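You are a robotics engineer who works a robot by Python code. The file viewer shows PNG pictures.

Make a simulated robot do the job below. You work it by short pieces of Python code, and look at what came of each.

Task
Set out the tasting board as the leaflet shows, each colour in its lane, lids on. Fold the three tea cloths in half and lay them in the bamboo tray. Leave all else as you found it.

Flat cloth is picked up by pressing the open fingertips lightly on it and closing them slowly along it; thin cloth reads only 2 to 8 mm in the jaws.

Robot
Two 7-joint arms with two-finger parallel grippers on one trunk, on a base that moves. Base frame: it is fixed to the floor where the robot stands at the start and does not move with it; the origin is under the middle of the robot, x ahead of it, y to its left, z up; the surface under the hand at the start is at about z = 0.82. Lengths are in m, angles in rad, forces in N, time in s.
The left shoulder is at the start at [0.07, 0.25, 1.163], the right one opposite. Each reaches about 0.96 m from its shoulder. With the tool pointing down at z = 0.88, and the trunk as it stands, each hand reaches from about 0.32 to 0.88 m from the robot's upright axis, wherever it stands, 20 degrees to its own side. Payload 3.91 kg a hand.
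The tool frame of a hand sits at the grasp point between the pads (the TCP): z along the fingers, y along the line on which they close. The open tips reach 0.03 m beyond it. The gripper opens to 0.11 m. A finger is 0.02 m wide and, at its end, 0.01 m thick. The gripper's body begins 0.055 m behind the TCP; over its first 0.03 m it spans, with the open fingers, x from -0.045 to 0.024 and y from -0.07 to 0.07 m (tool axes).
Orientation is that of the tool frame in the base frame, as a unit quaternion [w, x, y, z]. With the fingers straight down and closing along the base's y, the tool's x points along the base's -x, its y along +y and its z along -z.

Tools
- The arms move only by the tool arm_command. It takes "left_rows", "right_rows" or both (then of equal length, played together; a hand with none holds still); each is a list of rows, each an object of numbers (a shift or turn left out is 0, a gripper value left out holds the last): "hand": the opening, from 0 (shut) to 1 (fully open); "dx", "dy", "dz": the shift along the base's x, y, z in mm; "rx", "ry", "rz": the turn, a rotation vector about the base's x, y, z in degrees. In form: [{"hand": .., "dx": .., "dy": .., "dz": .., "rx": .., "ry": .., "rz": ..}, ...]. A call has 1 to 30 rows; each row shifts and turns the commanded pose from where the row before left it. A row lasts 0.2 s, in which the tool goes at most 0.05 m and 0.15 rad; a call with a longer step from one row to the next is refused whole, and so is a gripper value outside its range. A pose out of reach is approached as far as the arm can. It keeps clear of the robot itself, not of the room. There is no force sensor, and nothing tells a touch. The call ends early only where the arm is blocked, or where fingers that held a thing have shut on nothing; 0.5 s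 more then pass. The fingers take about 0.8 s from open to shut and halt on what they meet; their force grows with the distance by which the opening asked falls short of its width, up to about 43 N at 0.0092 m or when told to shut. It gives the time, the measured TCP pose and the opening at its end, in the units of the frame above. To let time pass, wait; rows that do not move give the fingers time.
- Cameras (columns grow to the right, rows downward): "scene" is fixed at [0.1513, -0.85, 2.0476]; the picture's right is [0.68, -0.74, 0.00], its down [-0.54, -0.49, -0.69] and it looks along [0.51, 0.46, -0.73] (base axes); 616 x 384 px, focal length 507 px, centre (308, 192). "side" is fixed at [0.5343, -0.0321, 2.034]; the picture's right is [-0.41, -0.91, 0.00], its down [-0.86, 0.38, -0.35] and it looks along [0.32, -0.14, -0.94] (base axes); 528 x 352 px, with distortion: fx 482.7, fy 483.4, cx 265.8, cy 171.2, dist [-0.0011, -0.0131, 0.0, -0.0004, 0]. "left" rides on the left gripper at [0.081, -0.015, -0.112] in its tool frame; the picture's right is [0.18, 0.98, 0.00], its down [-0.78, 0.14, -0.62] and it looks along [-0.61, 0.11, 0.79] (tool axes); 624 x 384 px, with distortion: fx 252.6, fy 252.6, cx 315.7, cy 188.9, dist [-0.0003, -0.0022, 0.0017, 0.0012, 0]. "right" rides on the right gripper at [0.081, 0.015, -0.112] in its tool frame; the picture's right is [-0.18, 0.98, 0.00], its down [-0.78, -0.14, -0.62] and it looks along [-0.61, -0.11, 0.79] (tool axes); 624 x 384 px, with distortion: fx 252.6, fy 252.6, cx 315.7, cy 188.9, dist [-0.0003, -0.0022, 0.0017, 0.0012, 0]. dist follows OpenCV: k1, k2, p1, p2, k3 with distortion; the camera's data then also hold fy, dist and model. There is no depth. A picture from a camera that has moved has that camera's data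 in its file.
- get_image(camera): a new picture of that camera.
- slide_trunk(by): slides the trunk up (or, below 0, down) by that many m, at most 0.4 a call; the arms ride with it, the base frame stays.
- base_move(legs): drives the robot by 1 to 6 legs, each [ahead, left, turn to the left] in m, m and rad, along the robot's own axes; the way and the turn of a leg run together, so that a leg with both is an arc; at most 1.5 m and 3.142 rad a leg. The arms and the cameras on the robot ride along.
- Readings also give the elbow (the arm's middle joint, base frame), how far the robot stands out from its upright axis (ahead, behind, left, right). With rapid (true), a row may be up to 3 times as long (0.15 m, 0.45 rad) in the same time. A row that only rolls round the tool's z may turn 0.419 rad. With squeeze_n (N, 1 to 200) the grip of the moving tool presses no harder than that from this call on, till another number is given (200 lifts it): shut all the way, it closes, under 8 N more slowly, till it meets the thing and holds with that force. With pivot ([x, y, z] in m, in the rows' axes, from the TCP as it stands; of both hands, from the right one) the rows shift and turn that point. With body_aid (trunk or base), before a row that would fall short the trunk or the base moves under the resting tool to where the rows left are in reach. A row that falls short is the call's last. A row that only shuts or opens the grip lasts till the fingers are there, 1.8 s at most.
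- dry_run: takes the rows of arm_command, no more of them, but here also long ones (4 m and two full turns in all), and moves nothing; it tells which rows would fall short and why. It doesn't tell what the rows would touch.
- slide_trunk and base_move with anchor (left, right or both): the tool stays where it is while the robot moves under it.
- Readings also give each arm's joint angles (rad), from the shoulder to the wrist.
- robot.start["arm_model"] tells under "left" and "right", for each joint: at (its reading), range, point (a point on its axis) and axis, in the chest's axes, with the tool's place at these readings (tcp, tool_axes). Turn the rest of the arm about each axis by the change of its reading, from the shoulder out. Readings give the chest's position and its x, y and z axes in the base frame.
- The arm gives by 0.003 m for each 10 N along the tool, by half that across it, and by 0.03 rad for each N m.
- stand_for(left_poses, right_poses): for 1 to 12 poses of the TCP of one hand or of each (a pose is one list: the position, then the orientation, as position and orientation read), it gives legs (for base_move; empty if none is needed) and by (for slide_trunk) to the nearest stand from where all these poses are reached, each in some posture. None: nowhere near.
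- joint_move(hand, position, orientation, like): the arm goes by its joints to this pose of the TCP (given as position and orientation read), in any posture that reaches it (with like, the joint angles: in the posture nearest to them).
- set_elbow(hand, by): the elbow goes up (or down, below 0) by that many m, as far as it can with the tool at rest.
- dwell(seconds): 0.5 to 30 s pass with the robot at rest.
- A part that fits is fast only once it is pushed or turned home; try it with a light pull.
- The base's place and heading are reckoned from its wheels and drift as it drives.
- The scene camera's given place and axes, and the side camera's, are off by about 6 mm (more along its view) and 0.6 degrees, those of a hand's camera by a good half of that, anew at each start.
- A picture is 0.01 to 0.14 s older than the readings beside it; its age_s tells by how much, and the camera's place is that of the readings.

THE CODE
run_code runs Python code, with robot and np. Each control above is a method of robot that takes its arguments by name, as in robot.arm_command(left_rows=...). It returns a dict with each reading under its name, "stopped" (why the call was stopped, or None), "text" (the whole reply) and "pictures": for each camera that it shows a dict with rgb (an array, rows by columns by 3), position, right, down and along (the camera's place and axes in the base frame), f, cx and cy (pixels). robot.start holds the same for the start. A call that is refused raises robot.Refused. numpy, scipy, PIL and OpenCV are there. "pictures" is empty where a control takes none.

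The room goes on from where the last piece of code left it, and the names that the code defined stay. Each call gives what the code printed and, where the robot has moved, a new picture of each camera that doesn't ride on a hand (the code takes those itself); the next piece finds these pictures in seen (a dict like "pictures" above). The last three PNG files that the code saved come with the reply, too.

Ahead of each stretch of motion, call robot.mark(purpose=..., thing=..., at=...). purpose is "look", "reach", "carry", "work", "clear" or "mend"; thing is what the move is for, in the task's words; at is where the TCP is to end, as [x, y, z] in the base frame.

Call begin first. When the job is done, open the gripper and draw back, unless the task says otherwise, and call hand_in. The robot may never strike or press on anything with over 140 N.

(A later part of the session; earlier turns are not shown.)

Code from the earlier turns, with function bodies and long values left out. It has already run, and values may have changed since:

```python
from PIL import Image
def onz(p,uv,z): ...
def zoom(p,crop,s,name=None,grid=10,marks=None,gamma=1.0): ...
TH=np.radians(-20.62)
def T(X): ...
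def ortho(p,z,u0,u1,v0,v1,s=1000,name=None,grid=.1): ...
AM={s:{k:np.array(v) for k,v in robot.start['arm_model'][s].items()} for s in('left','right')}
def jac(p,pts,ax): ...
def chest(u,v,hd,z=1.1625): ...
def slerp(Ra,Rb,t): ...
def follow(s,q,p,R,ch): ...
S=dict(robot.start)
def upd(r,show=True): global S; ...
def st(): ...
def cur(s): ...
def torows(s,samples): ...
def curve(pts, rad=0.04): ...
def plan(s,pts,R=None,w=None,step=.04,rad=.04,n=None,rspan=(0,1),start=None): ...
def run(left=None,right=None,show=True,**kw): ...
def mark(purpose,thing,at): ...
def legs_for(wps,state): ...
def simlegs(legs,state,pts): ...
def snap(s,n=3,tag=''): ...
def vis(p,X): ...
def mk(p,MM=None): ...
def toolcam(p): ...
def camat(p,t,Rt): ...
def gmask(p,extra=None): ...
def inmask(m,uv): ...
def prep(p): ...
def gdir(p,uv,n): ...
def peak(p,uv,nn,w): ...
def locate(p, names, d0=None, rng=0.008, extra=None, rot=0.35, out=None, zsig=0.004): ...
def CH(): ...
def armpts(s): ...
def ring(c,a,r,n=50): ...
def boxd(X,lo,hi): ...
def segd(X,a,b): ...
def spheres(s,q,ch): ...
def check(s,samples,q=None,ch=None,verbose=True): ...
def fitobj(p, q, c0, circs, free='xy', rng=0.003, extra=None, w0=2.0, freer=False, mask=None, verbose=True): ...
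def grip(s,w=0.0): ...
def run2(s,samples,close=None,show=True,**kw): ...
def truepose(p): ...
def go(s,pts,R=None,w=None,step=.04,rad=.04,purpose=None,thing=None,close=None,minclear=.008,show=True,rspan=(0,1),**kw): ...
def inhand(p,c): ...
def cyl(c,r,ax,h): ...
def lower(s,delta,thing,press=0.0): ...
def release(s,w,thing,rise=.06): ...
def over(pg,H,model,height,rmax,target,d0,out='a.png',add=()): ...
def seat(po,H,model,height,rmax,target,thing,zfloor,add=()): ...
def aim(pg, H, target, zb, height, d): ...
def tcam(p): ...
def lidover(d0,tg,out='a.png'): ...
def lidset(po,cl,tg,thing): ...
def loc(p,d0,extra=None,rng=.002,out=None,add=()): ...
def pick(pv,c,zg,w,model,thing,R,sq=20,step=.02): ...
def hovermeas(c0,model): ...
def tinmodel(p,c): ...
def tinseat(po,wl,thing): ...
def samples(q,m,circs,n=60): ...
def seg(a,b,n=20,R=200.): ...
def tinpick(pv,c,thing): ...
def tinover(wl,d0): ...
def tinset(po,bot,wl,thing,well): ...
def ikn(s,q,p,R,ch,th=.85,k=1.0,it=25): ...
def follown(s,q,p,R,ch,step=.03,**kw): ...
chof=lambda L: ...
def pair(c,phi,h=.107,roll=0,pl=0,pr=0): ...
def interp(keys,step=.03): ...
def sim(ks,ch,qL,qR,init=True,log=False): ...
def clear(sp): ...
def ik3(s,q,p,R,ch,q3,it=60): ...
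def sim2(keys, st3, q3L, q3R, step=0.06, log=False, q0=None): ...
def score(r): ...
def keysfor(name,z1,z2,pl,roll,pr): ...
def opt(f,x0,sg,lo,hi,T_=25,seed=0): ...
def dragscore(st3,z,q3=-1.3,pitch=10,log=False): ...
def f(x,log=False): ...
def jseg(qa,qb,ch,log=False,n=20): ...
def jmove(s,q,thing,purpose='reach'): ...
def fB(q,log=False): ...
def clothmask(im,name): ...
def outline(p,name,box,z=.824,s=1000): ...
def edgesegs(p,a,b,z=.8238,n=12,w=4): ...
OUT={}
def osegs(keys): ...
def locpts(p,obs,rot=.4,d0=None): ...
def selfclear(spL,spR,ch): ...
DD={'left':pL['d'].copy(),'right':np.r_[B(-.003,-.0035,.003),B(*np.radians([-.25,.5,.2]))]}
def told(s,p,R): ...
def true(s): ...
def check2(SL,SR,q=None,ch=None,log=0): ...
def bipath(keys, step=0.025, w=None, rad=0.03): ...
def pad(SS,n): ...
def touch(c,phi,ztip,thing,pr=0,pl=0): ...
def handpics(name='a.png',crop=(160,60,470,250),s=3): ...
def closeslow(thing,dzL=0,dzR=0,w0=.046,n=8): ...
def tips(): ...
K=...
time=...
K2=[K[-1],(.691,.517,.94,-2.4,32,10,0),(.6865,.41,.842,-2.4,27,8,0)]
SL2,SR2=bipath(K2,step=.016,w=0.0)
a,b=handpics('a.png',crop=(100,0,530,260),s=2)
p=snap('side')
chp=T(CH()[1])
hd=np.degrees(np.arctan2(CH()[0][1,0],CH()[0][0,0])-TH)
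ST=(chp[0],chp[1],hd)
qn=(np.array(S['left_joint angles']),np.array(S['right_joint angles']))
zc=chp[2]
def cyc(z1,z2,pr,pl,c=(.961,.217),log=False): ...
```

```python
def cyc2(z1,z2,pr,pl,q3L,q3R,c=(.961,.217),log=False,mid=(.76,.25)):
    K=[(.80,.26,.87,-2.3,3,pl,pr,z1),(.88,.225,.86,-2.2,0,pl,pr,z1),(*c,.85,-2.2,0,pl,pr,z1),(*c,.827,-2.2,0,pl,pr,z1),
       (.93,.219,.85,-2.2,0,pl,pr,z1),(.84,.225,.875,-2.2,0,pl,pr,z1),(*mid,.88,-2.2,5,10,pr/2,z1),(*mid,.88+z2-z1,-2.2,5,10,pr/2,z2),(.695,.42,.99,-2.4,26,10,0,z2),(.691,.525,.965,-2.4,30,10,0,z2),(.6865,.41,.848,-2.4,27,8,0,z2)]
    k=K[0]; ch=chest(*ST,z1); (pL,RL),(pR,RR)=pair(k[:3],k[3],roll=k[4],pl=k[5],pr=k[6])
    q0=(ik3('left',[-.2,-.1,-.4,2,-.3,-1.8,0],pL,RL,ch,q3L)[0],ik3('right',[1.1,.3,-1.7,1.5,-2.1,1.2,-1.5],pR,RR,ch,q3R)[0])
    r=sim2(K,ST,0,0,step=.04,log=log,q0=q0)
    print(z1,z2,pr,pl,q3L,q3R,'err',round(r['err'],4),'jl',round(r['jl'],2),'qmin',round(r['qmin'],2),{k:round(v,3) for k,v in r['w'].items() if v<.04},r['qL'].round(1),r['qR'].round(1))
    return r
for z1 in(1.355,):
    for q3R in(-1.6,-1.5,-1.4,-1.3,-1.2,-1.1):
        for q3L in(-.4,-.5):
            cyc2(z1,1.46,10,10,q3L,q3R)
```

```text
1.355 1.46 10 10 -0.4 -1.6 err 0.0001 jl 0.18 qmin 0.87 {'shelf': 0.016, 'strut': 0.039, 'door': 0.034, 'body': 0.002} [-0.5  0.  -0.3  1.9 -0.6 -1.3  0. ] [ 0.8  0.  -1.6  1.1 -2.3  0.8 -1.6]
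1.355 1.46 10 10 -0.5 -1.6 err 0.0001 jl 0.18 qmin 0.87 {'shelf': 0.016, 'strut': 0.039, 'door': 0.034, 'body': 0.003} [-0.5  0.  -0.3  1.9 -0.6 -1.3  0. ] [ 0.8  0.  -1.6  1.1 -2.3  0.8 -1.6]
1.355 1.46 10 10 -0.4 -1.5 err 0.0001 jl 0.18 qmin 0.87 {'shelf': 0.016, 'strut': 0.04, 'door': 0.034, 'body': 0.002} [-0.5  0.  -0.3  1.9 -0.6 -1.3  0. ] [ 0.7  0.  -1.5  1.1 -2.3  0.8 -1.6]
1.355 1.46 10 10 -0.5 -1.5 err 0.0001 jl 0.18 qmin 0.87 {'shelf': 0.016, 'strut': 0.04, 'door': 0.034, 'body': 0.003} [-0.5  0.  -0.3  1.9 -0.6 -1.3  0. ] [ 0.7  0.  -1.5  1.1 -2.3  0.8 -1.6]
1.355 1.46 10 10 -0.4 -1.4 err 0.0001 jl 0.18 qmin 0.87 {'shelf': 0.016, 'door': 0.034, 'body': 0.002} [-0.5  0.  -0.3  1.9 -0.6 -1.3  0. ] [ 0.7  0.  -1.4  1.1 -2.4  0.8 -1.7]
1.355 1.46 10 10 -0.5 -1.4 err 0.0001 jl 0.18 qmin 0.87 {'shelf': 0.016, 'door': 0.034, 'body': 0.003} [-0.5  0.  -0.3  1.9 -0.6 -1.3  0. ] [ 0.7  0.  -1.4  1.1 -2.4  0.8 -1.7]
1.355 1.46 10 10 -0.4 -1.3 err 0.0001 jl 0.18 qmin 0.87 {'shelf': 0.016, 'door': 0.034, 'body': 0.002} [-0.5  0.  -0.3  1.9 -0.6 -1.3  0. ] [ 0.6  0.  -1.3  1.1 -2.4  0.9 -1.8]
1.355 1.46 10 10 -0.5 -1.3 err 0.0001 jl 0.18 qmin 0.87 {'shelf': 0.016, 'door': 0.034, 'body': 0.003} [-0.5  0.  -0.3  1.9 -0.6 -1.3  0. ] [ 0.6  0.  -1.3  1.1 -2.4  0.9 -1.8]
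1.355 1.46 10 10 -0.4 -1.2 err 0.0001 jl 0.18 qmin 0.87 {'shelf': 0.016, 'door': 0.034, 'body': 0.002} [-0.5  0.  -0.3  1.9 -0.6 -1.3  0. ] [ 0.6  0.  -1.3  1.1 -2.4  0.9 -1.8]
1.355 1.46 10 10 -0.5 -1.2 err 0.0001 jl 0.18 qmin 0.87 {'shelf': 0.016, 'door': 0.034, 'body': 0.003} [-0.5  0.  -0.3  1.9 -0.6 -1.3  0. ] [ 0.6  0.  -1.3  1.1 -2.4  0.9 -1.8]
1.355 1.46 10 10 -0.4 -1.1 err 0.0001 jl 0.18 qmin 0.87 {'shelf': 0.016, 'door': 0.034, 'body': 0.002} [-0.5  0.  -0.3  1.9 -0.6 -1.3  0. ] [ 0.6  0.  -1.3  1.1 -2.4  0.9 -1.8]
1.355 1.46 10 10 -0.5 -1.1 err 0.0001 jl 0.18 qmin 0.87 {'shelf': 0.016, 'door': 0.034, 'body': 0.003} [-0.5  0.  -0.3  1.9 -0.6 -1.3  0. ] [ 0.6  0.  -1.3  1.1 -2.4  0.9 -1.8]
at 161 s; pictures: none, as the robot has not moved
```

```python
r=cyc2(1.355,1.46,10,10,-.45,-1.45,log=True)
```

```text
[ 0.8   0.26  0.87 -2.3   3.   10.   10.    1.36] L [-0.2 -0.2 -0.4  2.1 -0.3 -1.8 -0. ] [0.3  0.26 0.97] R [ 1.   0.3 -1.4  1.5 -2.3  1.4 -1.6] [ 0.82 -0.12  1.14] {'body': 0.011}
[ 0.83  0.25  0.87 -2.27  2.   10.   10.    1.36] L [-0.1 -0.2 -0.4  2.  -0.3 -1.8 -0. ] [0.33 0.26 0.97] R [ 1.   0.3 -1.4  1.4 -2.3  1.4 -1.7] [ 0.82 -0.12  1.14] {'body': 0.005}
[ 0.85  0.24  0.86 -2.23  1.   10.   10.    1.36] L [-0.1 -0.2 -0.4  1.9 -0.3 -1.8  0. ] [0.36 0.26 0.97] R [ 1.   0.3 -1.4  1.3 -2.3  1.4 -1.7] [ 0.83 -0.12  1.15] {'body': 0.003}
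[ 0.88  0.22  0.86 -2.2   0.   10.   10.    1.36] L [ 0.  -0.2 -0.5  1.8 -0.2 -1.8  0. ] [0.38 0.27 0.97] R [ 1.   0.3 -1.4  1.3 -2.2  1.3 -1.8] [ 0.83 -0.12  1.15] {'body': 0.002}
[ 0.91  0.22  0.86 -2.2   0.   10.   10.    1.36] L [ 0.1 -0.2 -0.5  1.7 -0.2 -1.7  0.1] [0.41 0.28 0.97] R [ 1.   0.3 -1.4  1.2 -2.2  1.3 -1.9] [ 0.83 -0.11  1.16] {'body': 0.003}
[ 0.93  0.22  0.85 -2.2   0.   10.   10.    1.36] L [ 0.2 -0.2 -0.5  1.7 -0.1 -1.7  0.1] [0.44 0.29 0.97] R [ 1.   0.3 -1.4  1.1 -2.2  1.3 -1.9] [ 0.83 -0.1   1.16] {'body': 0.003}
[ 0.96  0.22  0.85 -2.2   0.   10.   10.    1.36] L [ 0.2 -0.2 -0.5  1.6 -0.1 -1.7  0.2] [0.46 0.29 0.98] R [ 1.1  0.2 -1.4  0.9 -2.2  1.2 -2. ] [ 0.83 -0.08  1.17] {'body': 0.002}
[ 0.96  0.22  0.83 -2.2   0.   10.   10.    1.36] L [ 0.2 -0.2 -0.5  1.5 -0.1 -1.6  0.2] [0.46 0.3  0.98] R [ 1.   0.2 -1.4  0.9 -2.2  1.2 -2. ] [ 0.83 -0.08  1.16] {'body': 0.005}
[ 0.93  0.22  0.85 -2.2   0.   10.   10.    1.36] L [ 0.2 -0.2 -0.5  1.7 -0.1 -1.7  0.2] [0.43 0.3  0.97] R [ 1.   0.3 -1.4  1.1 -2.2  1.3 -1.9] [ 0.83 -0.1   1.16] {'body': 0.009}
[ 0.9   0.22  0.86 -2.2   0.   10.   10.    1.36] L [ 0.1 -0.1 -0.5  1.8 -0.1 -1.8  0.2] [0.41 0.3  0.97] R [ 1.   0.3 -1.4  1.2 -2.2  1.3 -1.8] [ 0.83 -0.12  1.16] {'body': 0.013}
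[ 0.87  0.22  0.87 -2.2   0.   10.   10.    1.36] L [ 0.  -0.1 -0.5  1.9 -0.1 -1.8  0.1] [0.38 0.3  0.96] R [ 1.   0.3 -1.4  1.3 -2.2  1.4 -1.7] [ 0.83 -0.13  1.16] {'body': 0.016}
[ 0.84  0.22  0.88 -2.2   0.   10.   10.    1.36] L [-0.  -0.1 -0.5  2.  -0.2 -1.8  0.1] [0.36 0.3  0.96] R [ 1.   0.3 -1.4  1.4 -2.3  1.4 -1.7] [ 0.83 -0.13  1.15] {'body': 0.019}
[ 0.81  0.23  0.88 -2.2   1.67 10.    8.33  1.36] L [-0.1 -0.1 -0.6  2.  -0.2 -1.8  0.1] [0.33 0.29 0.96] R [ 1.   0.3 -1.4  1.5 -2.3  1.4 -1.6] [ 0.83 -0.14  1.15] {'body': 0.021}
[ 0.79  0.24  0.88 -2.2   3.33 10.    6.67  1.36] L [-0.2 -0.1 -0.6  2.1 -0.3 -1.8  0.1] [0.3  0.29 0.96] R [ 1.   0.3 -1.4  1.5 -2.2  1.4 -1.6] [ 0.82 -0.14  1.14] {'body': 0.023}
[ 0.76  0.25  0.88 -2.2   5.   10.    5.    1.36] L [-0.2 -0.1 -0.5  2.2 -0.3 -1.8  0.1] [0.27 0.28 0.96] R [ 0.9  0.3 -1.4  1.6 -2.2  1.4 -1.6] [ 0.82 -0.14  1.13] {'body': 0.025}
[ 0.76  0.25  0.91 -2.2   5.   10.    5.    1.39] L [-0.3 -0.1 -0.5  2.2 -0.3 -1.8  0. ] [0.27 0.27 1.  ] R [ 0.9  0.3 -1.4  1.6 -2.2  1.4 -1.6] [ 0.82 -0.14  1.17] {'body': 0.019}
[ 0.76  0.25  0.95 -2.2   5.   10.    5.    1.42] L [-0.3 -0.1 -0.5  2.2 -0.4 -1.8 -0. ] [0.27 0.26 1.04] R [ 0.9  0.3 -1.4  1.6 -2.2  1.4 -1.6] [ 0.82 -0.14  1.2 ] {'shelf': 0.028, 'body': 0.014}
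[ 0.76  0.25  0.98 -2.2   5.   10.    5.    1.46] L [-0.3 -0.2 -0.5  2.2 -0.4 -1.8 -0. ] [0.26 0.25 1.08] R [ 0.9  0.3 -1.4  1.6 -2.2  1.4 -1.6] [ 0.82 -0.14  1.24] {'shelf': 0.016, 'body': 0.009}
[ 0.75  0.28  0.99 -2.24  9.2  10.    4.    1.46] L [-0.3 -0.1 -0.5  2.2 -0.4 -1.8 -0.1] [0.25 0.25 1.08] R [ 0.9  0.3 -1.4  1.6 -2.3  1.4 -1.5] [ 0.81 -0.12  1.23] {'shelf': 0.026, 'body': 0.014}
[ 0.73  0.32  0.99 -2.28 13.4  10.    3.    1.46] L [-0.4 -0.1 -0.4  2.2 -0.5 -1.7 -0.1] [0.24 0.26 1.08] R [ 0.9  0.2 -1.4  1.5 -2.3  1.3 -1.5] [ 0.81 -0.11  1.22] {'body': 0.02}
[ 0.72  0.35  0.99 -2.32 17.6  10.    2.    1.46] L [-0.4 -0.1 -0.4  2.3 -0.5 -1.7 -0.1] [0.22 0.28 1.08] R [ 0.9  0.2 -1.4  1.5 -2.3  1.2 -1.5] [ 0.8  -0.09  1.22] {'body': 0.027}
[ 0.71  0.39  0.99 -2.36 21.8  10.    1.    1.46] L [-0.4 -0.  -0.3  2.3 -0.5 -1.7 -0.1] [0.21 0.3  1.08] R [ 0.9  0.1 -1.4  1.5 -2.3  1.2 -1.5] [ 0.79 -0.07  1.21] {}
[ 0.7   0.42  0.99 -2.4  26.   10.    0.    1.46] L [-0.4  0.  -0.3  2.3 -0.5 -1.7 -0.1] [0.19 0.32 1.09] R [ 0.9  0.1 -1.4  1.4 -2.3  1.1 -1.5] [ 0.78 -0.05  1.2 ] {}
[ 0.69  0.46  0.98 -2.4  27.33 10.    0.    1.46] L [-0.4  0.1 -0.2  2.3 -0.5 -1.6 -0.2] [0.19 0.34 1.09] R [ 0.9  0.  -1.4  1.3 -2.3  1.1 -1.6] [ 0.77 -0.02  1.2 ] {}
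[ 0.69  0.49  0.97 -2.4  28.67 10.    0.    1.46] L [-0.4  0.1 -0.2  2.3 -0.4 -1.6 -0.2] [0.19 0.35 1.09] R [ 0.9 -0.1 -1.4  1.2 -2.3  1.  -1.6] [0.76 0.01 1.2 ] {'body': 0.025}
[ 0.69  0.52  0.96 -2.4  30.   10.    0.    1.46] L [-0.4  0.2 -0.1  2.2 -0.4 -1.5 -0.2] [0.18 0.37 1.09] R [ 0.9 -0.2 -1.4  1.  -2.3  0.9 -1.6] [0.74 0.05 1.21] {'body': 0.014}
[ 0.69  0.5   0.94 -2.4  29.4   9.6   0.    1.46] L [-0.4  0.1 -0.1  2.2 -0.4 -1.5 -0.1] [0.18 0.36 1.09] R [ 0.8 -0.1 -1.4  1.1 -2.3  0.9 -1.6] [0.74 0.03 1.2 ] {'body': 0.019}
[ 0.69  0.48  0.92 -2.4  28.8   9.2   0.    1.46] L [-0.4  0.1 -0.2  2.1 -0.5 -1.5 -0.1] [0.18 0.34 1.09] R [ 0.8 -0.1 -1.4  1.1 -2.3  0.9 -1.6] [0.74 0.01 1.19] {'body': 0.024}
[ 0.69  0.46  0.89 -2.4  28.2   8.8   0.    1.46] L [-0.4  0.1 -0.2  2.1 -0.5 -1.4 -0. ] [0.18 0.33 1.09] R [ 0.8 -0.  -1.4  1.1 -2.3  0.9 -1.6] [ 0.74 -0.01  1.18] {'body': 0.029}
[ 0.69  0.43  0.87 -2.4  27.6   8.4   0.    1.46] L [-0.5  0.1 -0.3  2.  -0.5 -1.4 -0. ] [0.18 0.32 1.09] R [ 0.7  0.  -1.4  1.1 -2.3  0.9 -1.7] [ 0.74 -0.03  1.17] {}
[ 0.69  0.41  0.85 -2.4  27.    8.    0.    1.46] L [-0.5  0.  -0.3  1.9 -0.6 -1.3  0. ] [0.18 0.31 1.09] R [ 0.7  0.  -1.4  1.1 -2.4  0.8 -1.7] [ 0.73 -0.04  1.16] {}
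1.355 1.46 10 10 -0.45 -1.45 err 0.0001 jl 0.18 qmin 0.87 {'shelf': 0.016, 'strut': 0.04, 'door': 0.034, 'body': 0.002} [-0.5  0.  -0.3  1.9 -0.6 -1.3  0. ] [ 0.7  0.  -1.4  1.1 -2.4  0.8 -1.7]
at 161 s; pictures: none, as the robot has not moved
```

```python
print(AM['left']['range'].round(2).tolist())
def cyc3(z1,q3R,pr=10,pl=10,q3L=-.45,c=(.961,.217),log=False,mid=(.715,.26),z2=1.46):
    zl=.99-(z2-z1)
    K=[(.80,.26,.88,-2.3,3,pl,pr,z1),(.88,.225,.86,-2.2,0,pl,pr,z1),(*c,.85,-2.2,0,pl,pr,z1),(*c,.827,-2.2,0,pl,pr,z1),
       (c[0]-.015,.218,.865,-2.2,0,pl,pr,z1),(.88,.222,min(zl,.905),-2.2,0,pl,pr,z1),(.80,.235,min(zl,.92),-2.2,2,pl,pr,z1),(*mid,zl,-2.2,6,10,pr/2,z1),(*mid,.99,-2.2,6,10,pr/2,z2),(.692,.42,.99,-2.4,26,10,0,z2),(.691,.525,.965,-2.4,30,10,0,z2),(.6865,.41,.848,-2.4,27,8,0,z2)]
    k=K[0]; ch=chest(*ST,z1); (pL,RL),(pR,RR)=pair(k[:3],k[3],roll=k[4],pl=k[5],pr=k[6])
    q0=(ik3('left',[-.2,-.1,-.4,2,-.3,-1.8,0],pL,RL,ch,q3L)[0],ik3('right',[1.1,.3,-1.7,1.5,-2.1,1.2,-1.5],pR,RR,ch,q3R)[0])
    r=sim2(K,ST,0,0,step=.04,log=log,q0=q0)
    print(z1,pr,pl,q3L,q3R,'err',round(r['err'],4),'jl',round(r['jl'],2),'qmin',round(r['qmin'],2),{k:round(v,3) for k,v in r['w'].items() if v<.04},r['qL'].round(1),r['qR'].round(1))
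    return r
for z1 in(1.36,1.38,1.40,1.42):
    for q3R in(-1.55,-1.4,-1.25):
        cyc3(z1,q3R)
```

```text
[[-1.15, 2.97], [-0.4, 2.57], [-2.57, 2.57], [0.03, 2.51], [-2.86, 2.86], [-2.01, 2.01], [-3.0, 3.0]]
1.36 10 10 -0.45 -1.55 err 0.0 jl 0.16 qmin 0.86 {'shelf': 0.015, 'strut': 0.036, 'door': 0.034, 'body': 0.003} [-0.5  0.  -0.3  1.9 -0.6 -1.3  0. ] [ 0.8  0.  -1.5  1.1 -2.3  0.8 -1.6]
1.36 10 10 -0.45 -1.4 err 0.0 jl 0.16 qmin 0.86 {'shelf': 0.034, 'strut': 0.036, 'door': 0.034, 'body': 0.003} [-0.5  0.  -0.3  1.9 -0.6 -1.3  0. ] [ 0.7  0.  -1.4  1.1 -2.4  0.8 -1.7]
1.36 10 10 -0.45 -1.25 err 0.0 jl 0.16 qmin 0.86 {'strut': 0.037, 'door': 0.034, 'body': 0.003} [-0.5  0.  -0.3  1.9 -0.6 -1.3  0. ] [ 0.6  0.  -1.3  1.1 -2.4  0.9 -1.8]
1.38 10 10 -0.45 -1.55 err 0.0 jl 0.16 qmin 0.79 {'shelf': 0.007, 'strut': 0.036, 'door': 0.034, 'body': 0.003} [-0.5  0.  -0.3  1.9 -0.6 -1.3  0. ] [ 0.8  0.  -1.5  1.1 -2.3  0.8 -1.6]
1.38 10 10 -0.45 -1.4 err 0.0 jl 0.16 qmin 0.79 {'shelf': 0.026, 'strut': 0.036, 'door': 0.034, 'body': 0.003} [-0.5  0.  -0.3  1.9 -0.6 -1.3  0. ] [ 0.7  0.  -1.4  1.1 -2.4  0.8 -1.7]
1.38 10 10 -0.45 -1.25 err 0.0001 jl 0.16 qmin 0.79 {'shelf': 0.038, 'strut': 0.037, 'door': 0.034, 'body': 0.003} [-0.5  0.  -0.3  1.9 -0.6 -1.3  0. ] [ 0.6  0.  -1.3  1.1 -2.4  0.9 -1.8]
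1.4 10 10 -0.45 -1.55 err 0.0001 jl 0.19 qmin 0.71 {'shelf': 0.005, 'strut': 0.036, 'door': 0.034, 'handle': 0.04, 'body': 0.003} [-0.5  0.  -0.3  1.9 -0.6 -1.3  0. ] [ 0.8  0.  -1.5  1.1 -2.3  0.8 -1.6]
1.4 10 10 -0.45 -1.4 err 0.0001 jl 0.19 qmin 0.71 {'shelf': 0.022, 'strut': 0.037, 'door': 0.034, 'handle': 0.04, 'body': 0.003} [-0.5  0.  -0.3  1.9 -0.6 -1.3  0. ] [ 0.7  0.  -1.4  1.1 -2.4  0.9 -1.7]
1.4 10 10 -0.45 -1.25 err 0.0001 jl 0.19 qmin 0.71 {'shelf': 0.034, 'strut': 0.037, 'door': 0.034, 'handle': 0.04, 'body': 0.003} [-0.5  0.  -0.3  1.9 -0.6 -1.3  0. ] [ 0.6  0.  -1.3  1.1 -2.4  0.9 -1.8]
1.42 10 10 -0.45 -1.55 err 0.0001 jl 0.2 qmin 0.62 {'shelf': 0.003, 'strut': 0.036, 'door': 0.034, 'handle': 0.036, 'body': 0.003} [-0.4  0.1 -0.3  1.9 -0.6 -1.4  0.1] [ 0.7  0.  -1.5  1.1 -2.3  0.8 -1.6]
1.42 10 10 -0.45 -1.4 err 0.0001 jl 0.2 qmin 0.62 {'shelf': 0.019, 'strut': 0.037, 'door': 0.034, 'handle': 0.036, 'body': 0.003} [-0.4  0.1 -0.3  1.9 -0.6 -1.4  0.1] [ 0.7  0.  -1.4  1.1 -2.4  0.9 -1.7]
1.42 10 10 -0.45 -1.25 err 0.0001 jl 0.2 qmin 0.62 {'shelf': 0.026, 'strut': 0.037, 'door': 0.034, 'handle': 0.036, 'body': 0.003} [-0.4  0.1 -0.3  1.9 -0.6 -1.4  0.1] [ 0.6  0.  -1.3  1.1 -2.4  0.9 -1.8]
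at 161 s; pictures: none, as the robot has not moved
```

```python
def cyc4(z1,q3R,pr=10,pl=10,q3L=-.45,c=(.961,.217),log=False):
    K=[(.76,.30,.90,-2.3,8,pl,pr/2,z1),(.86,.235,.87,-2.2,0,pl,pr,z1),(*c,.85,-2.2,0,pl,pr,z1),(*c,.827,-2.2,0,pl,pr,z1),
       (c[0]-.015,.218,.865,-2.2,0,pl,pr,z1),(.88,.222,.905,-2.2,0,pl,pr,z1),(.79,.235,.92,-2.2,2,pl,pr,z1),(.73,.25,.945,-2.2,6,10,pr/2,z1),(.70,.29,.985,-2.2,10,10,pr/4,z1),(.692,.42,.99,-2.4,26,10,0,z1),(.691,.52,.968,-2.4,30,10,0,z1),(.6865,.41,.848,-2.4,27,8,0,z1)]
    k=K[0]; ch=chest(*ST,z1); (pL,RL),(pR,RR)=pair(k[:3],k[3],roll=k[4],pl=k[5],pr=k[6])
    q0=(ik3('left',[-.2,-.1,-.4,2,-.3,-1.8,0],pL,RL,ch,q3L)[0],ik3('right',[1.1,.3,-1.7,1.5,-2.1,1.2,-1.5],pR,RR,ch,q3R)[0])
    r=sim2(K,ST,0,0,step=.04,log=log,q0=q0)
    print(z1,pr,pl,q3L,q3R,'err',round(r['err'],4),'jl',round(r['jl'],2),'qmin',round(r['qmin'],2),{k:round(v,3) for k,v in r['w'].items() if v<.04},r['qL'].round(1),r['qR'].round(1))
    return r
for z1 in(1.43,1.455):
    for pr in(10,15,20):
        for q3R in(-1.3,-1.15,-1.0):
            cyc4(z1,q3R,pr,q3L=-.35)
```

```text
1.43 10 10 -0.35 -1.3 err 0.0001 jl 0.14 qmin 0.57 {'shelf': 0.022, 'strut': 0.037, 'door': 0.039, 'body': 0.002} [-0.5 -0.  -0.3  2.  -0.6 -1.4 -0.1] [ 0.6  0.  -1.3  1.2 -2.4  1.  -1.7]
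1.43 10 10 -0.35 -1.15 err 0.0001 jl 0.14 qmin 0.57 {'shelf': 0.025, 'strut': 0.038, 'door': 0.039, 'body': 0.002} [-0.5 -0.  -0.3  2.  -0.6 -1.4 -0.1] [ 0.6  0.  -1.3  1.2 -2.4  1.  -1.7]
1.43 10 10 -0.35 -1.0 err 0.0001 jl 0.14 qmin 0.57 {'shelf': 0.025, 'strut': 0.038, 'door': 0.039, 'body': 0.002} [-0.5 -0.  -0.3  2.  -0.6 -1.4 -0.1] [ 0.6  0.  -1.3  1.2 -2.4  1.  -1.7]
1.43 15 10 -0.35 -1.3 err 0.0001 jl 0.14 qmin 0.68 {'shelf': 0.023, 'door': 0.039, 'body': 0.002} [-0.5 -0.  -0.3  2.  -0.6 -1.4 -0.1] [ 0.7  0.1 -1.4  1.2 -2.4  0.9 -1.6]
1.43 15 10 -0.35 -1.15 err 0.0001 jl 0.14 qmin 0.68 {'shelf': 0.023, 'door': 0.039, 'body': 0.002} [-0.5 -0.  -0.3  2.  -0.6 -1.4 -0.1] [ 0.7  0.1 -1.4  1.2 -2.4  0.9 -1.6]
1.43 15 10 -0.35 -1.0 err 0.0001 jl 0.14 qmin 0.68 {'shelf': 0.024, 'door': 0.039, 'body': 0.002} [-0.5 -0.  -0.3  2.  -0.6 -1.4 -0.1] [ 0.7  0.1 -1.4  1.2 -2.4  0.9 -1.6]
1.43 20 10 -0.35 -1.3 err 0.0 jl 0.14 qmin 0.76 {'shelf': 0.019, 'door': 0.039, 'arms': 0.033, 'body': 0.002} [-0.5 -0.  -0.3  2.  -0.6 -1.4 -0.1] [ 0.8  0.1 -1.5  1.2 -2.3  0.8 -1.6]
1.43 20 10 -0.35 -1.15 err 0.0001 jl 0.14 qmin 0.76 {'shelf': 0.019, 'door': 0.039, 'arms': 0.033, 'body': 0.002} [-0.5 -0.  -0.3  2.  -0.6 -1.4 -0.1] [ 0.8  0.1 -1.5  1.2 -2.3  0.8 -1.6]
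1.43 20 10 -0.35 -1.0 err 0.0001 jl 0.14 qmin 0.76 {'shelf': 0.02, 'door': 0.039, 'arms': 0.033, 'body': 0.002} [-0.5 -0.  -0.3  2.  -0.6 -1.4 -0.1] [ 0.8  0.1 -1.5  1.2 -2.3  0.8 -1.6]
1.455 10 10 -0.35 -1.3 err 0.0001 jl 0.19 qmin 0.38 {'shelf': 0.015, 'strut': 0.038, 'door': 0.039, 'handle': 0.024, 'body': 0.002} [-0.4  0.1 -0.4  1.9 -0.5 -1.4  0.1] [ 0.6  0.  -1.3  1.1 -2.4  0.9 -1.7]
1.455 10 10 -0.35 -1.15 err 0.0001 jl 0.19 qmin 0.38 {'shelf': 0.016, 'strut': 0.038, 'door': 0.039, 'handle': 0.024, 'body': 0.002} [-0.4  0.1 -0.4  1.9 -0.5 -1.4  0.1] [ 0.6  0.  -1.3  1.1 -2.4  0.9 -1.7]
1.455 10 10 -0.35 -1.0 err 0.0001 jl 0.19 qmin 0.38 {'shelf': 0.016, 'strut': 0.038, 'door': 0.039, 'handle': 0.024, 'body': 0.002} [-0.4  0.1 -0.4  1.9 -0.5 -1.4  0.1] [ 0.6  0.  -1.3  1.1 -2.4  0.9 -1.7]
1.455 15 10 -0.35 -1.3 err 0.0001 jl 0.19 qmin 0.54 {'shelf': 0.016, 'door': 0.039, 'handle': 0.024, 'body': 0.002} [-0.4  0.1 -0.4  1.9 -0.5 -1.4  0.1] [ 0.7  0.  -1.4  1.1 -2.4  0.8 -1.7]
1.455 15 10 -0.35 -1.15 err 0.0001 jl 0.19 qmin 0.54 {'shelf': 0.016, 'door': 0.039, 'handle': 0.024, 'body': 0.002} [-0.4  0.1 -0.4  1.9 -0.5 -1.4  0.1] [ 0.7  0.  -1.4  1.1 -2.4  0.8 -1.7]
1.455 15 10 -0.35 -1.0 err 0.0001 jl 0.19 qmin 0.54 {'shelf': 0.016, 'door': 0.039, 'handle': 0.024, 'body': 0.002} [-0.4  0.1 -0.4  1.9 -0.5 -1.4  0.1] [ 0.7  0.  -1.4  1.1 -2.4  0.8 -1.7]
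1.455 20 10 -0.35 -1.3 err 0.0001 jl 0.19 qmin 0.64 {'shelf': 0.013, 'door': 0.039, 'handle': 0.024, 'arms': 0.033, 'body': 0.002} [-0.4  0.1 -0.4  1.9 -0.5 -1.4  0.1] [ 0.8  0.  -1.6  1.1 -2.3  0.8 -1.6]
1.455 20 10 -0.35 -1.15 err 0.0001 jl 0.19 qmin 0.64 {'shelf': 0.014, 'door': 0.039, 'handle': 0.024, 'arms': 0.033, 'body': 0.002} [-0.4  0.1 -0.4  1.9 -0.5 -1.4  0.1] [ 0.8  0.  -1.6  1.1 -2.3  0.8 -1.6]
1.455 20 10 -0.35 -1.0 err 0.0001 jl 0.19 qmin 0.64 {'shelf': 0.014, 'door': 0.039, 'handle': 0.024, 'arms': 0.033, 'body': 0.002} [-0.4  0.1 -0.4  1.9 -0.5 -1.4  0.1] [ 0.8  0.  -1.6  1.1 -2.3  0.8 -1.6]
at 161 s; pictures: none, as the robot has not moved
```

```python
o=tips(); m=o.mean(0)
K=[(*m,-2.3,27,8,0),(m[0]-.003,m[1]-.024,m[2]+.047,-2.3,26,8,0),(.70,.345,.925,-2.3,17,9,3),(.745,.285,.935,-2.3,7,10,7)]
SL,SR=bipath(K,step=.028)
ws=[.016,.018]+list(np.linspace(.024,.046,len(SL)-2))
SL=[(p,R,w) for (p,R,_),w in zip(SL,ws)]; SR=[(p,R,w) for (p,R,_),w in zip(SR,ws)]
q,c,e=check2(SL,SR,log=1)
if c>.02:
    mark('clear','white tea cloth',SR[-1][0])
    upd(robot.arm_command(left_rows=[{'hand':.016/.11},{'dx':0}]+torows('left',SL),right_rows=[{'hand':.016/.11},{'dx':0}]+torows('right',SR))); tips()
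    time.sleep(.5)
    a,b=handpics('a.png',crop=(0,0,624,384),s=1)
    p=snap('side'); zoom(p,(60,180,280,352),5,'b.png')
```

```text
tips [[0.5769, 0.4119, 0.8426], [0.7963, 0.4033, 0.8429]] mid [0.6866 0.4076 0.8428] phi -2.23 half 0.1098
0 L [-0.5  0.1 -0.3  2.  -0.6 -1.4  0.1] [0.18 0.32 1.09] R [ 0.9  0.1 -1.7  1.2 -2.3  0.7 -1.5] [ 0.78 -0.04  1.2 ] {}
1 L [-0.5  0.1 -0.4  2.  -0.6 -1.4  0.1] [0.17 0.32 1.09] R [ 0.9  0.1 -1.7  1.3 -2.3  0.8 -1.4] [ 0.79 -0.06  1.2 ] {}
2 L [-0.5  0.  -0.4  2.1 -0.5 -1.5  0. ] [0.18 0.31 1.09] R [ 0.9  0.1 -1.7  1.4 -2.3  0.9 -1.4] [ 0.8  -0.07  1.21] {}
3 L [-0.5  0.  -0.4  2.1 -0.5 -1.5 -0. ] [0.18 0.3  1.09] R [ 1.   0.2 -1.7  1.4 -2.3  1.  -1.4] [ 0.81 -0.07  1.23] {}
4 L [-0.4 -0.  -0.4  2.1 -0.4 -1.6 -0. ] [0.2  0.29 1.08] R [ 1.   0.2 -1.7  1.5 -2.2  1.1 -1.4] [ 0.82 -0.08  1.24] {}
5 L [-0.4 -0.1 -0.4  2.1 -0.4 -1.6 -0.1] [0.21 0.28 1.08] R [ 1.   0.2 -1.7  1.5 -2.2  1.1 -1.4] [ 0.83 -0.09  1.25] {'body': 0.03}
6 L [-0.4 -0.1 -0.4  2.1 -0.4 -1.6 -0.1] [0.22 0.27 1.08] R [ 1.   0.2 -1.7  1.5 -2.2  1.1 -1.4] [ 0.83 -0.09  1.26] {'Rshelf': 0.033, 'body': 0.025}
7 L [-0.4 -0.1 -0.4  2.1 -0.3 -1.6 -0.1] [0.23 0.27 1.08] R [ 1.1  0.2 -1.7  1.5 -2.2  1.2 -1.4] [ 0.83 -0.09  1.26] {'Rshelf': 0.032, 'body': 0.021}
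check2 n 8 err 0.0 jlim 0.3 {'Rshelf': 0.032, 'body': 0.021} elbows [0.23 0.27 1.08] [ 0.83 -0.09  1.26]
left T [0.6304 0.2893 0.9566] w 0.0459 q [-0.36 -0.09 -0.4   2.11 -0.34 -1.63 -0.06] elb [0.23  0.267 1.077]
right T [0.8537 0.2808 0.9627] w 0.0465 q [ 1.07  0.24 -1.72  1.48 -2.22  1.18 -1.39] elb [ 0.837 -0.095  1.264]
t 164.3 base [0.3523, -0.0377, -0.052] chest z 1.455
tips [[0.6362, 0.2897, 0.9352], [0.8551, 0.2798, 0.9349]] mid [0.7456 0.2848 0.935 ] phi -2.59 half 0.1096
at 164 s; pictures: scene, side, a.png, b.png
```

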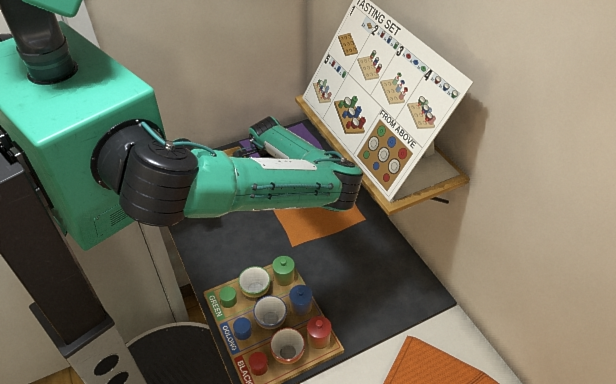

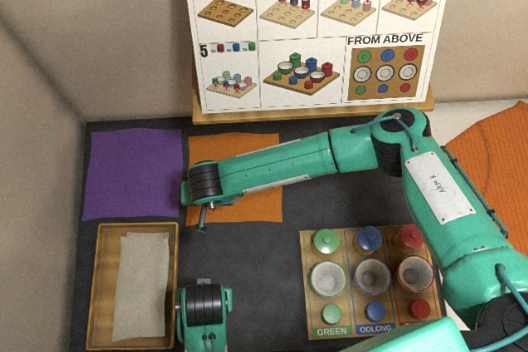

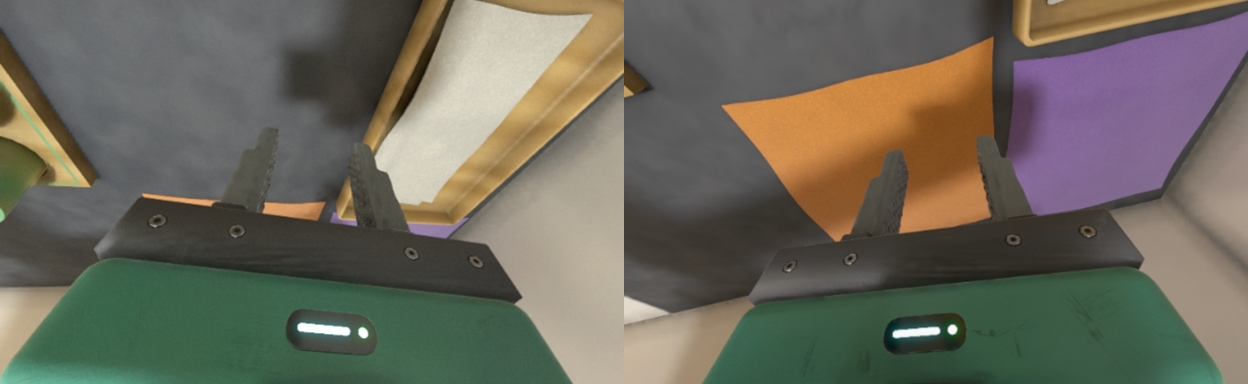

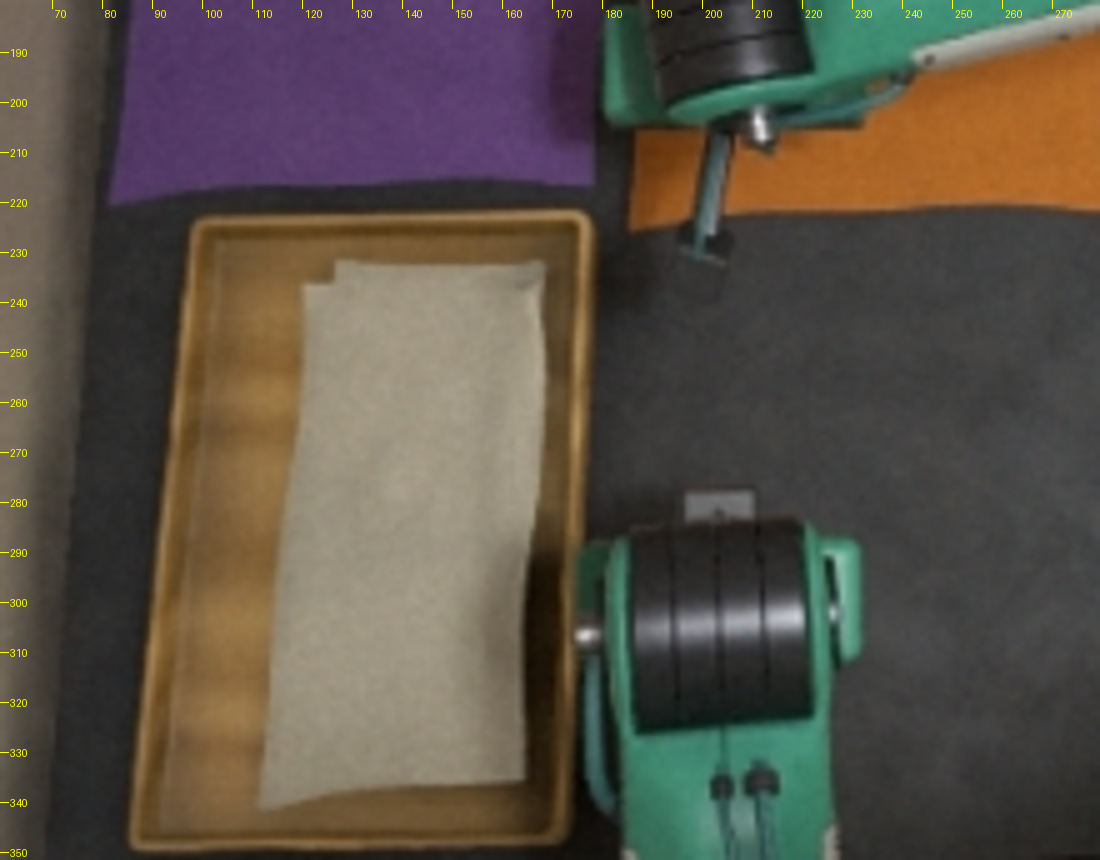

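```python
p=snap('side',5); ps=p
i1=ortho(p,.832,.52,.86,.34,.60,s=2500,grid=.02)
ca=tcam({**a,'d':DD['left']}); i2=ortho(ca,.832,.52,.86,.34,.60,s=2500,grid=.02)
Image.fromarray(np.hstack([np.array(i1),np.array(i2)])).save('a.png')
zoom(a,(380,0,624,240),4,'b.png')
print(OUT.keys())
for k,v in OUT.items():
    v=np.array(v); print(k,v.shape,(T(v) if v.shape[1]==3 else v)[::max(1,len(v)//6)].round(3).tolist())
```

```text
dict_keys(['wF', 'wN', 'wL', 'wR', 'oF', 'oN', 'oL', 'oR', 'pF', 'pN', 'pL', 'pR'])
wF (13, 3) [[0.791, 0.33, 0.824], [0.791, 0.292, 0.824], [0.794, 0.254, 0.824], [0.796, 0.215, 0.824], [0.792, 0.177, 0.824], [0.787, 0.139, 0.824], [0.787, 0.1, 0.824]]
wN (13, 3) [[0.537, 0.337, 0.824], [0.543, 0.299, 0.824], [0.542, 0.26, 0.824], [0.54, 0.222, 0.824], [0.54, 0.184, 0.824], [0.539, 0.145, 0.824], [0.533, 0.107, 0.824]]
wL (13, 3) [[0.547, 0.348, 0.824], [0.586, 0.345, 0.824], [0.625, 0.344, 0.824], [0.663, 0.343, 0.824], [0.702, 0.339, 0.824], [0.741, 0.338, 0.824], [0.78, 0.341, 0.824]]
wR (13, 3) [[0.543, 0.094, 0.824], [0.582, 0.098, 0.824], [0.62, 0.091, 0.824], [0.659, 0.088, 0.824], [0.698, 0.086, 0.824], [0.737, 0.089, 0.824], [0.776, 0.088, 0.824]]
oF (13, 3) [[1.081, 0.331, 0.824], [1.082, 0.292, 0.824], [1.085, 0.254, 0.824], [1.087, 0.215, 0.824], [1.083, 0.177, 0.824], [1.078, 0.138, 0.824], [1.076, 0.1, 0.824]]
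oN (13, 3) [[0.829, 0.338, 0.824], [0.833, 0.299, 0.824], [0.833, 0.261, 0.824], [0.831, 0.222, 0.824], [0.831, 0.184, 0.824], [0.829, 0.146, 0.824], [0.823, 0.107, 0.824]]
oL (13, 3) [[0.838, 0.348, 0.824], [0.877, 0.345, 0.824], [0.916, 0.345, 0.824], [0.954, 0.343, 0.824], [0.993, 0.339, 0.824], [1.031, 0.337, 0.824], [1.07, 0.34, 0.824]]
oR (13, 3) [[0.833, 0.097, 0.824], [0.872, 0.096, 0.824], [0.911, 0.092, 0.824], [0.95, 0.087, 0.824], [0.988, 0.086, 0.824], [1.027, 0.089, 0.824], [1.066, 0.091, 0.824]]
pF (13, 3) [[1.112, 0.599, 0.824], [1.112, 0.561, 0.824], [1.115, 0.523, 0.824], [1.117, 0.485, 0.824], [1.113, 0.446, 0.824], [1.107, 0.408, 0.824], [1.107, 0.369, 0.824]]
pN (13, 3) [[0.859, 0.606, 0.824], [0.862, 0.588, 0.824], [0.856, 0.569, 0.824], [0.849, 0.549, 0.824], [0.849, 0.531, 0.824], [0.849, 0.512, 0.824], [0.848, 0.493, 0.824]]
pL (13, 3) [[0.869, 0.615, 0.824], [0.907, 0.613, 0.824], [0.946, 0.613, 0.824], [0.985, 0.611, 0.824], [1.023, 0.607, 0.824], [1.062, 0.606, 0.824], [1.101, 0.609, 0.824]]
pR (13, 3) [[0.863, 0.366, 0.824], [0.902, 0.365, 0.824], [0.941, 0.36, 0.824], [0.979, 0.355, 0.824], [1.018, 0.354, 0.824], [1.057, 0.357, 0.824], [1.096, 0.358, 0.824]]
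at 164 s; pictures: a.png, b.png
```

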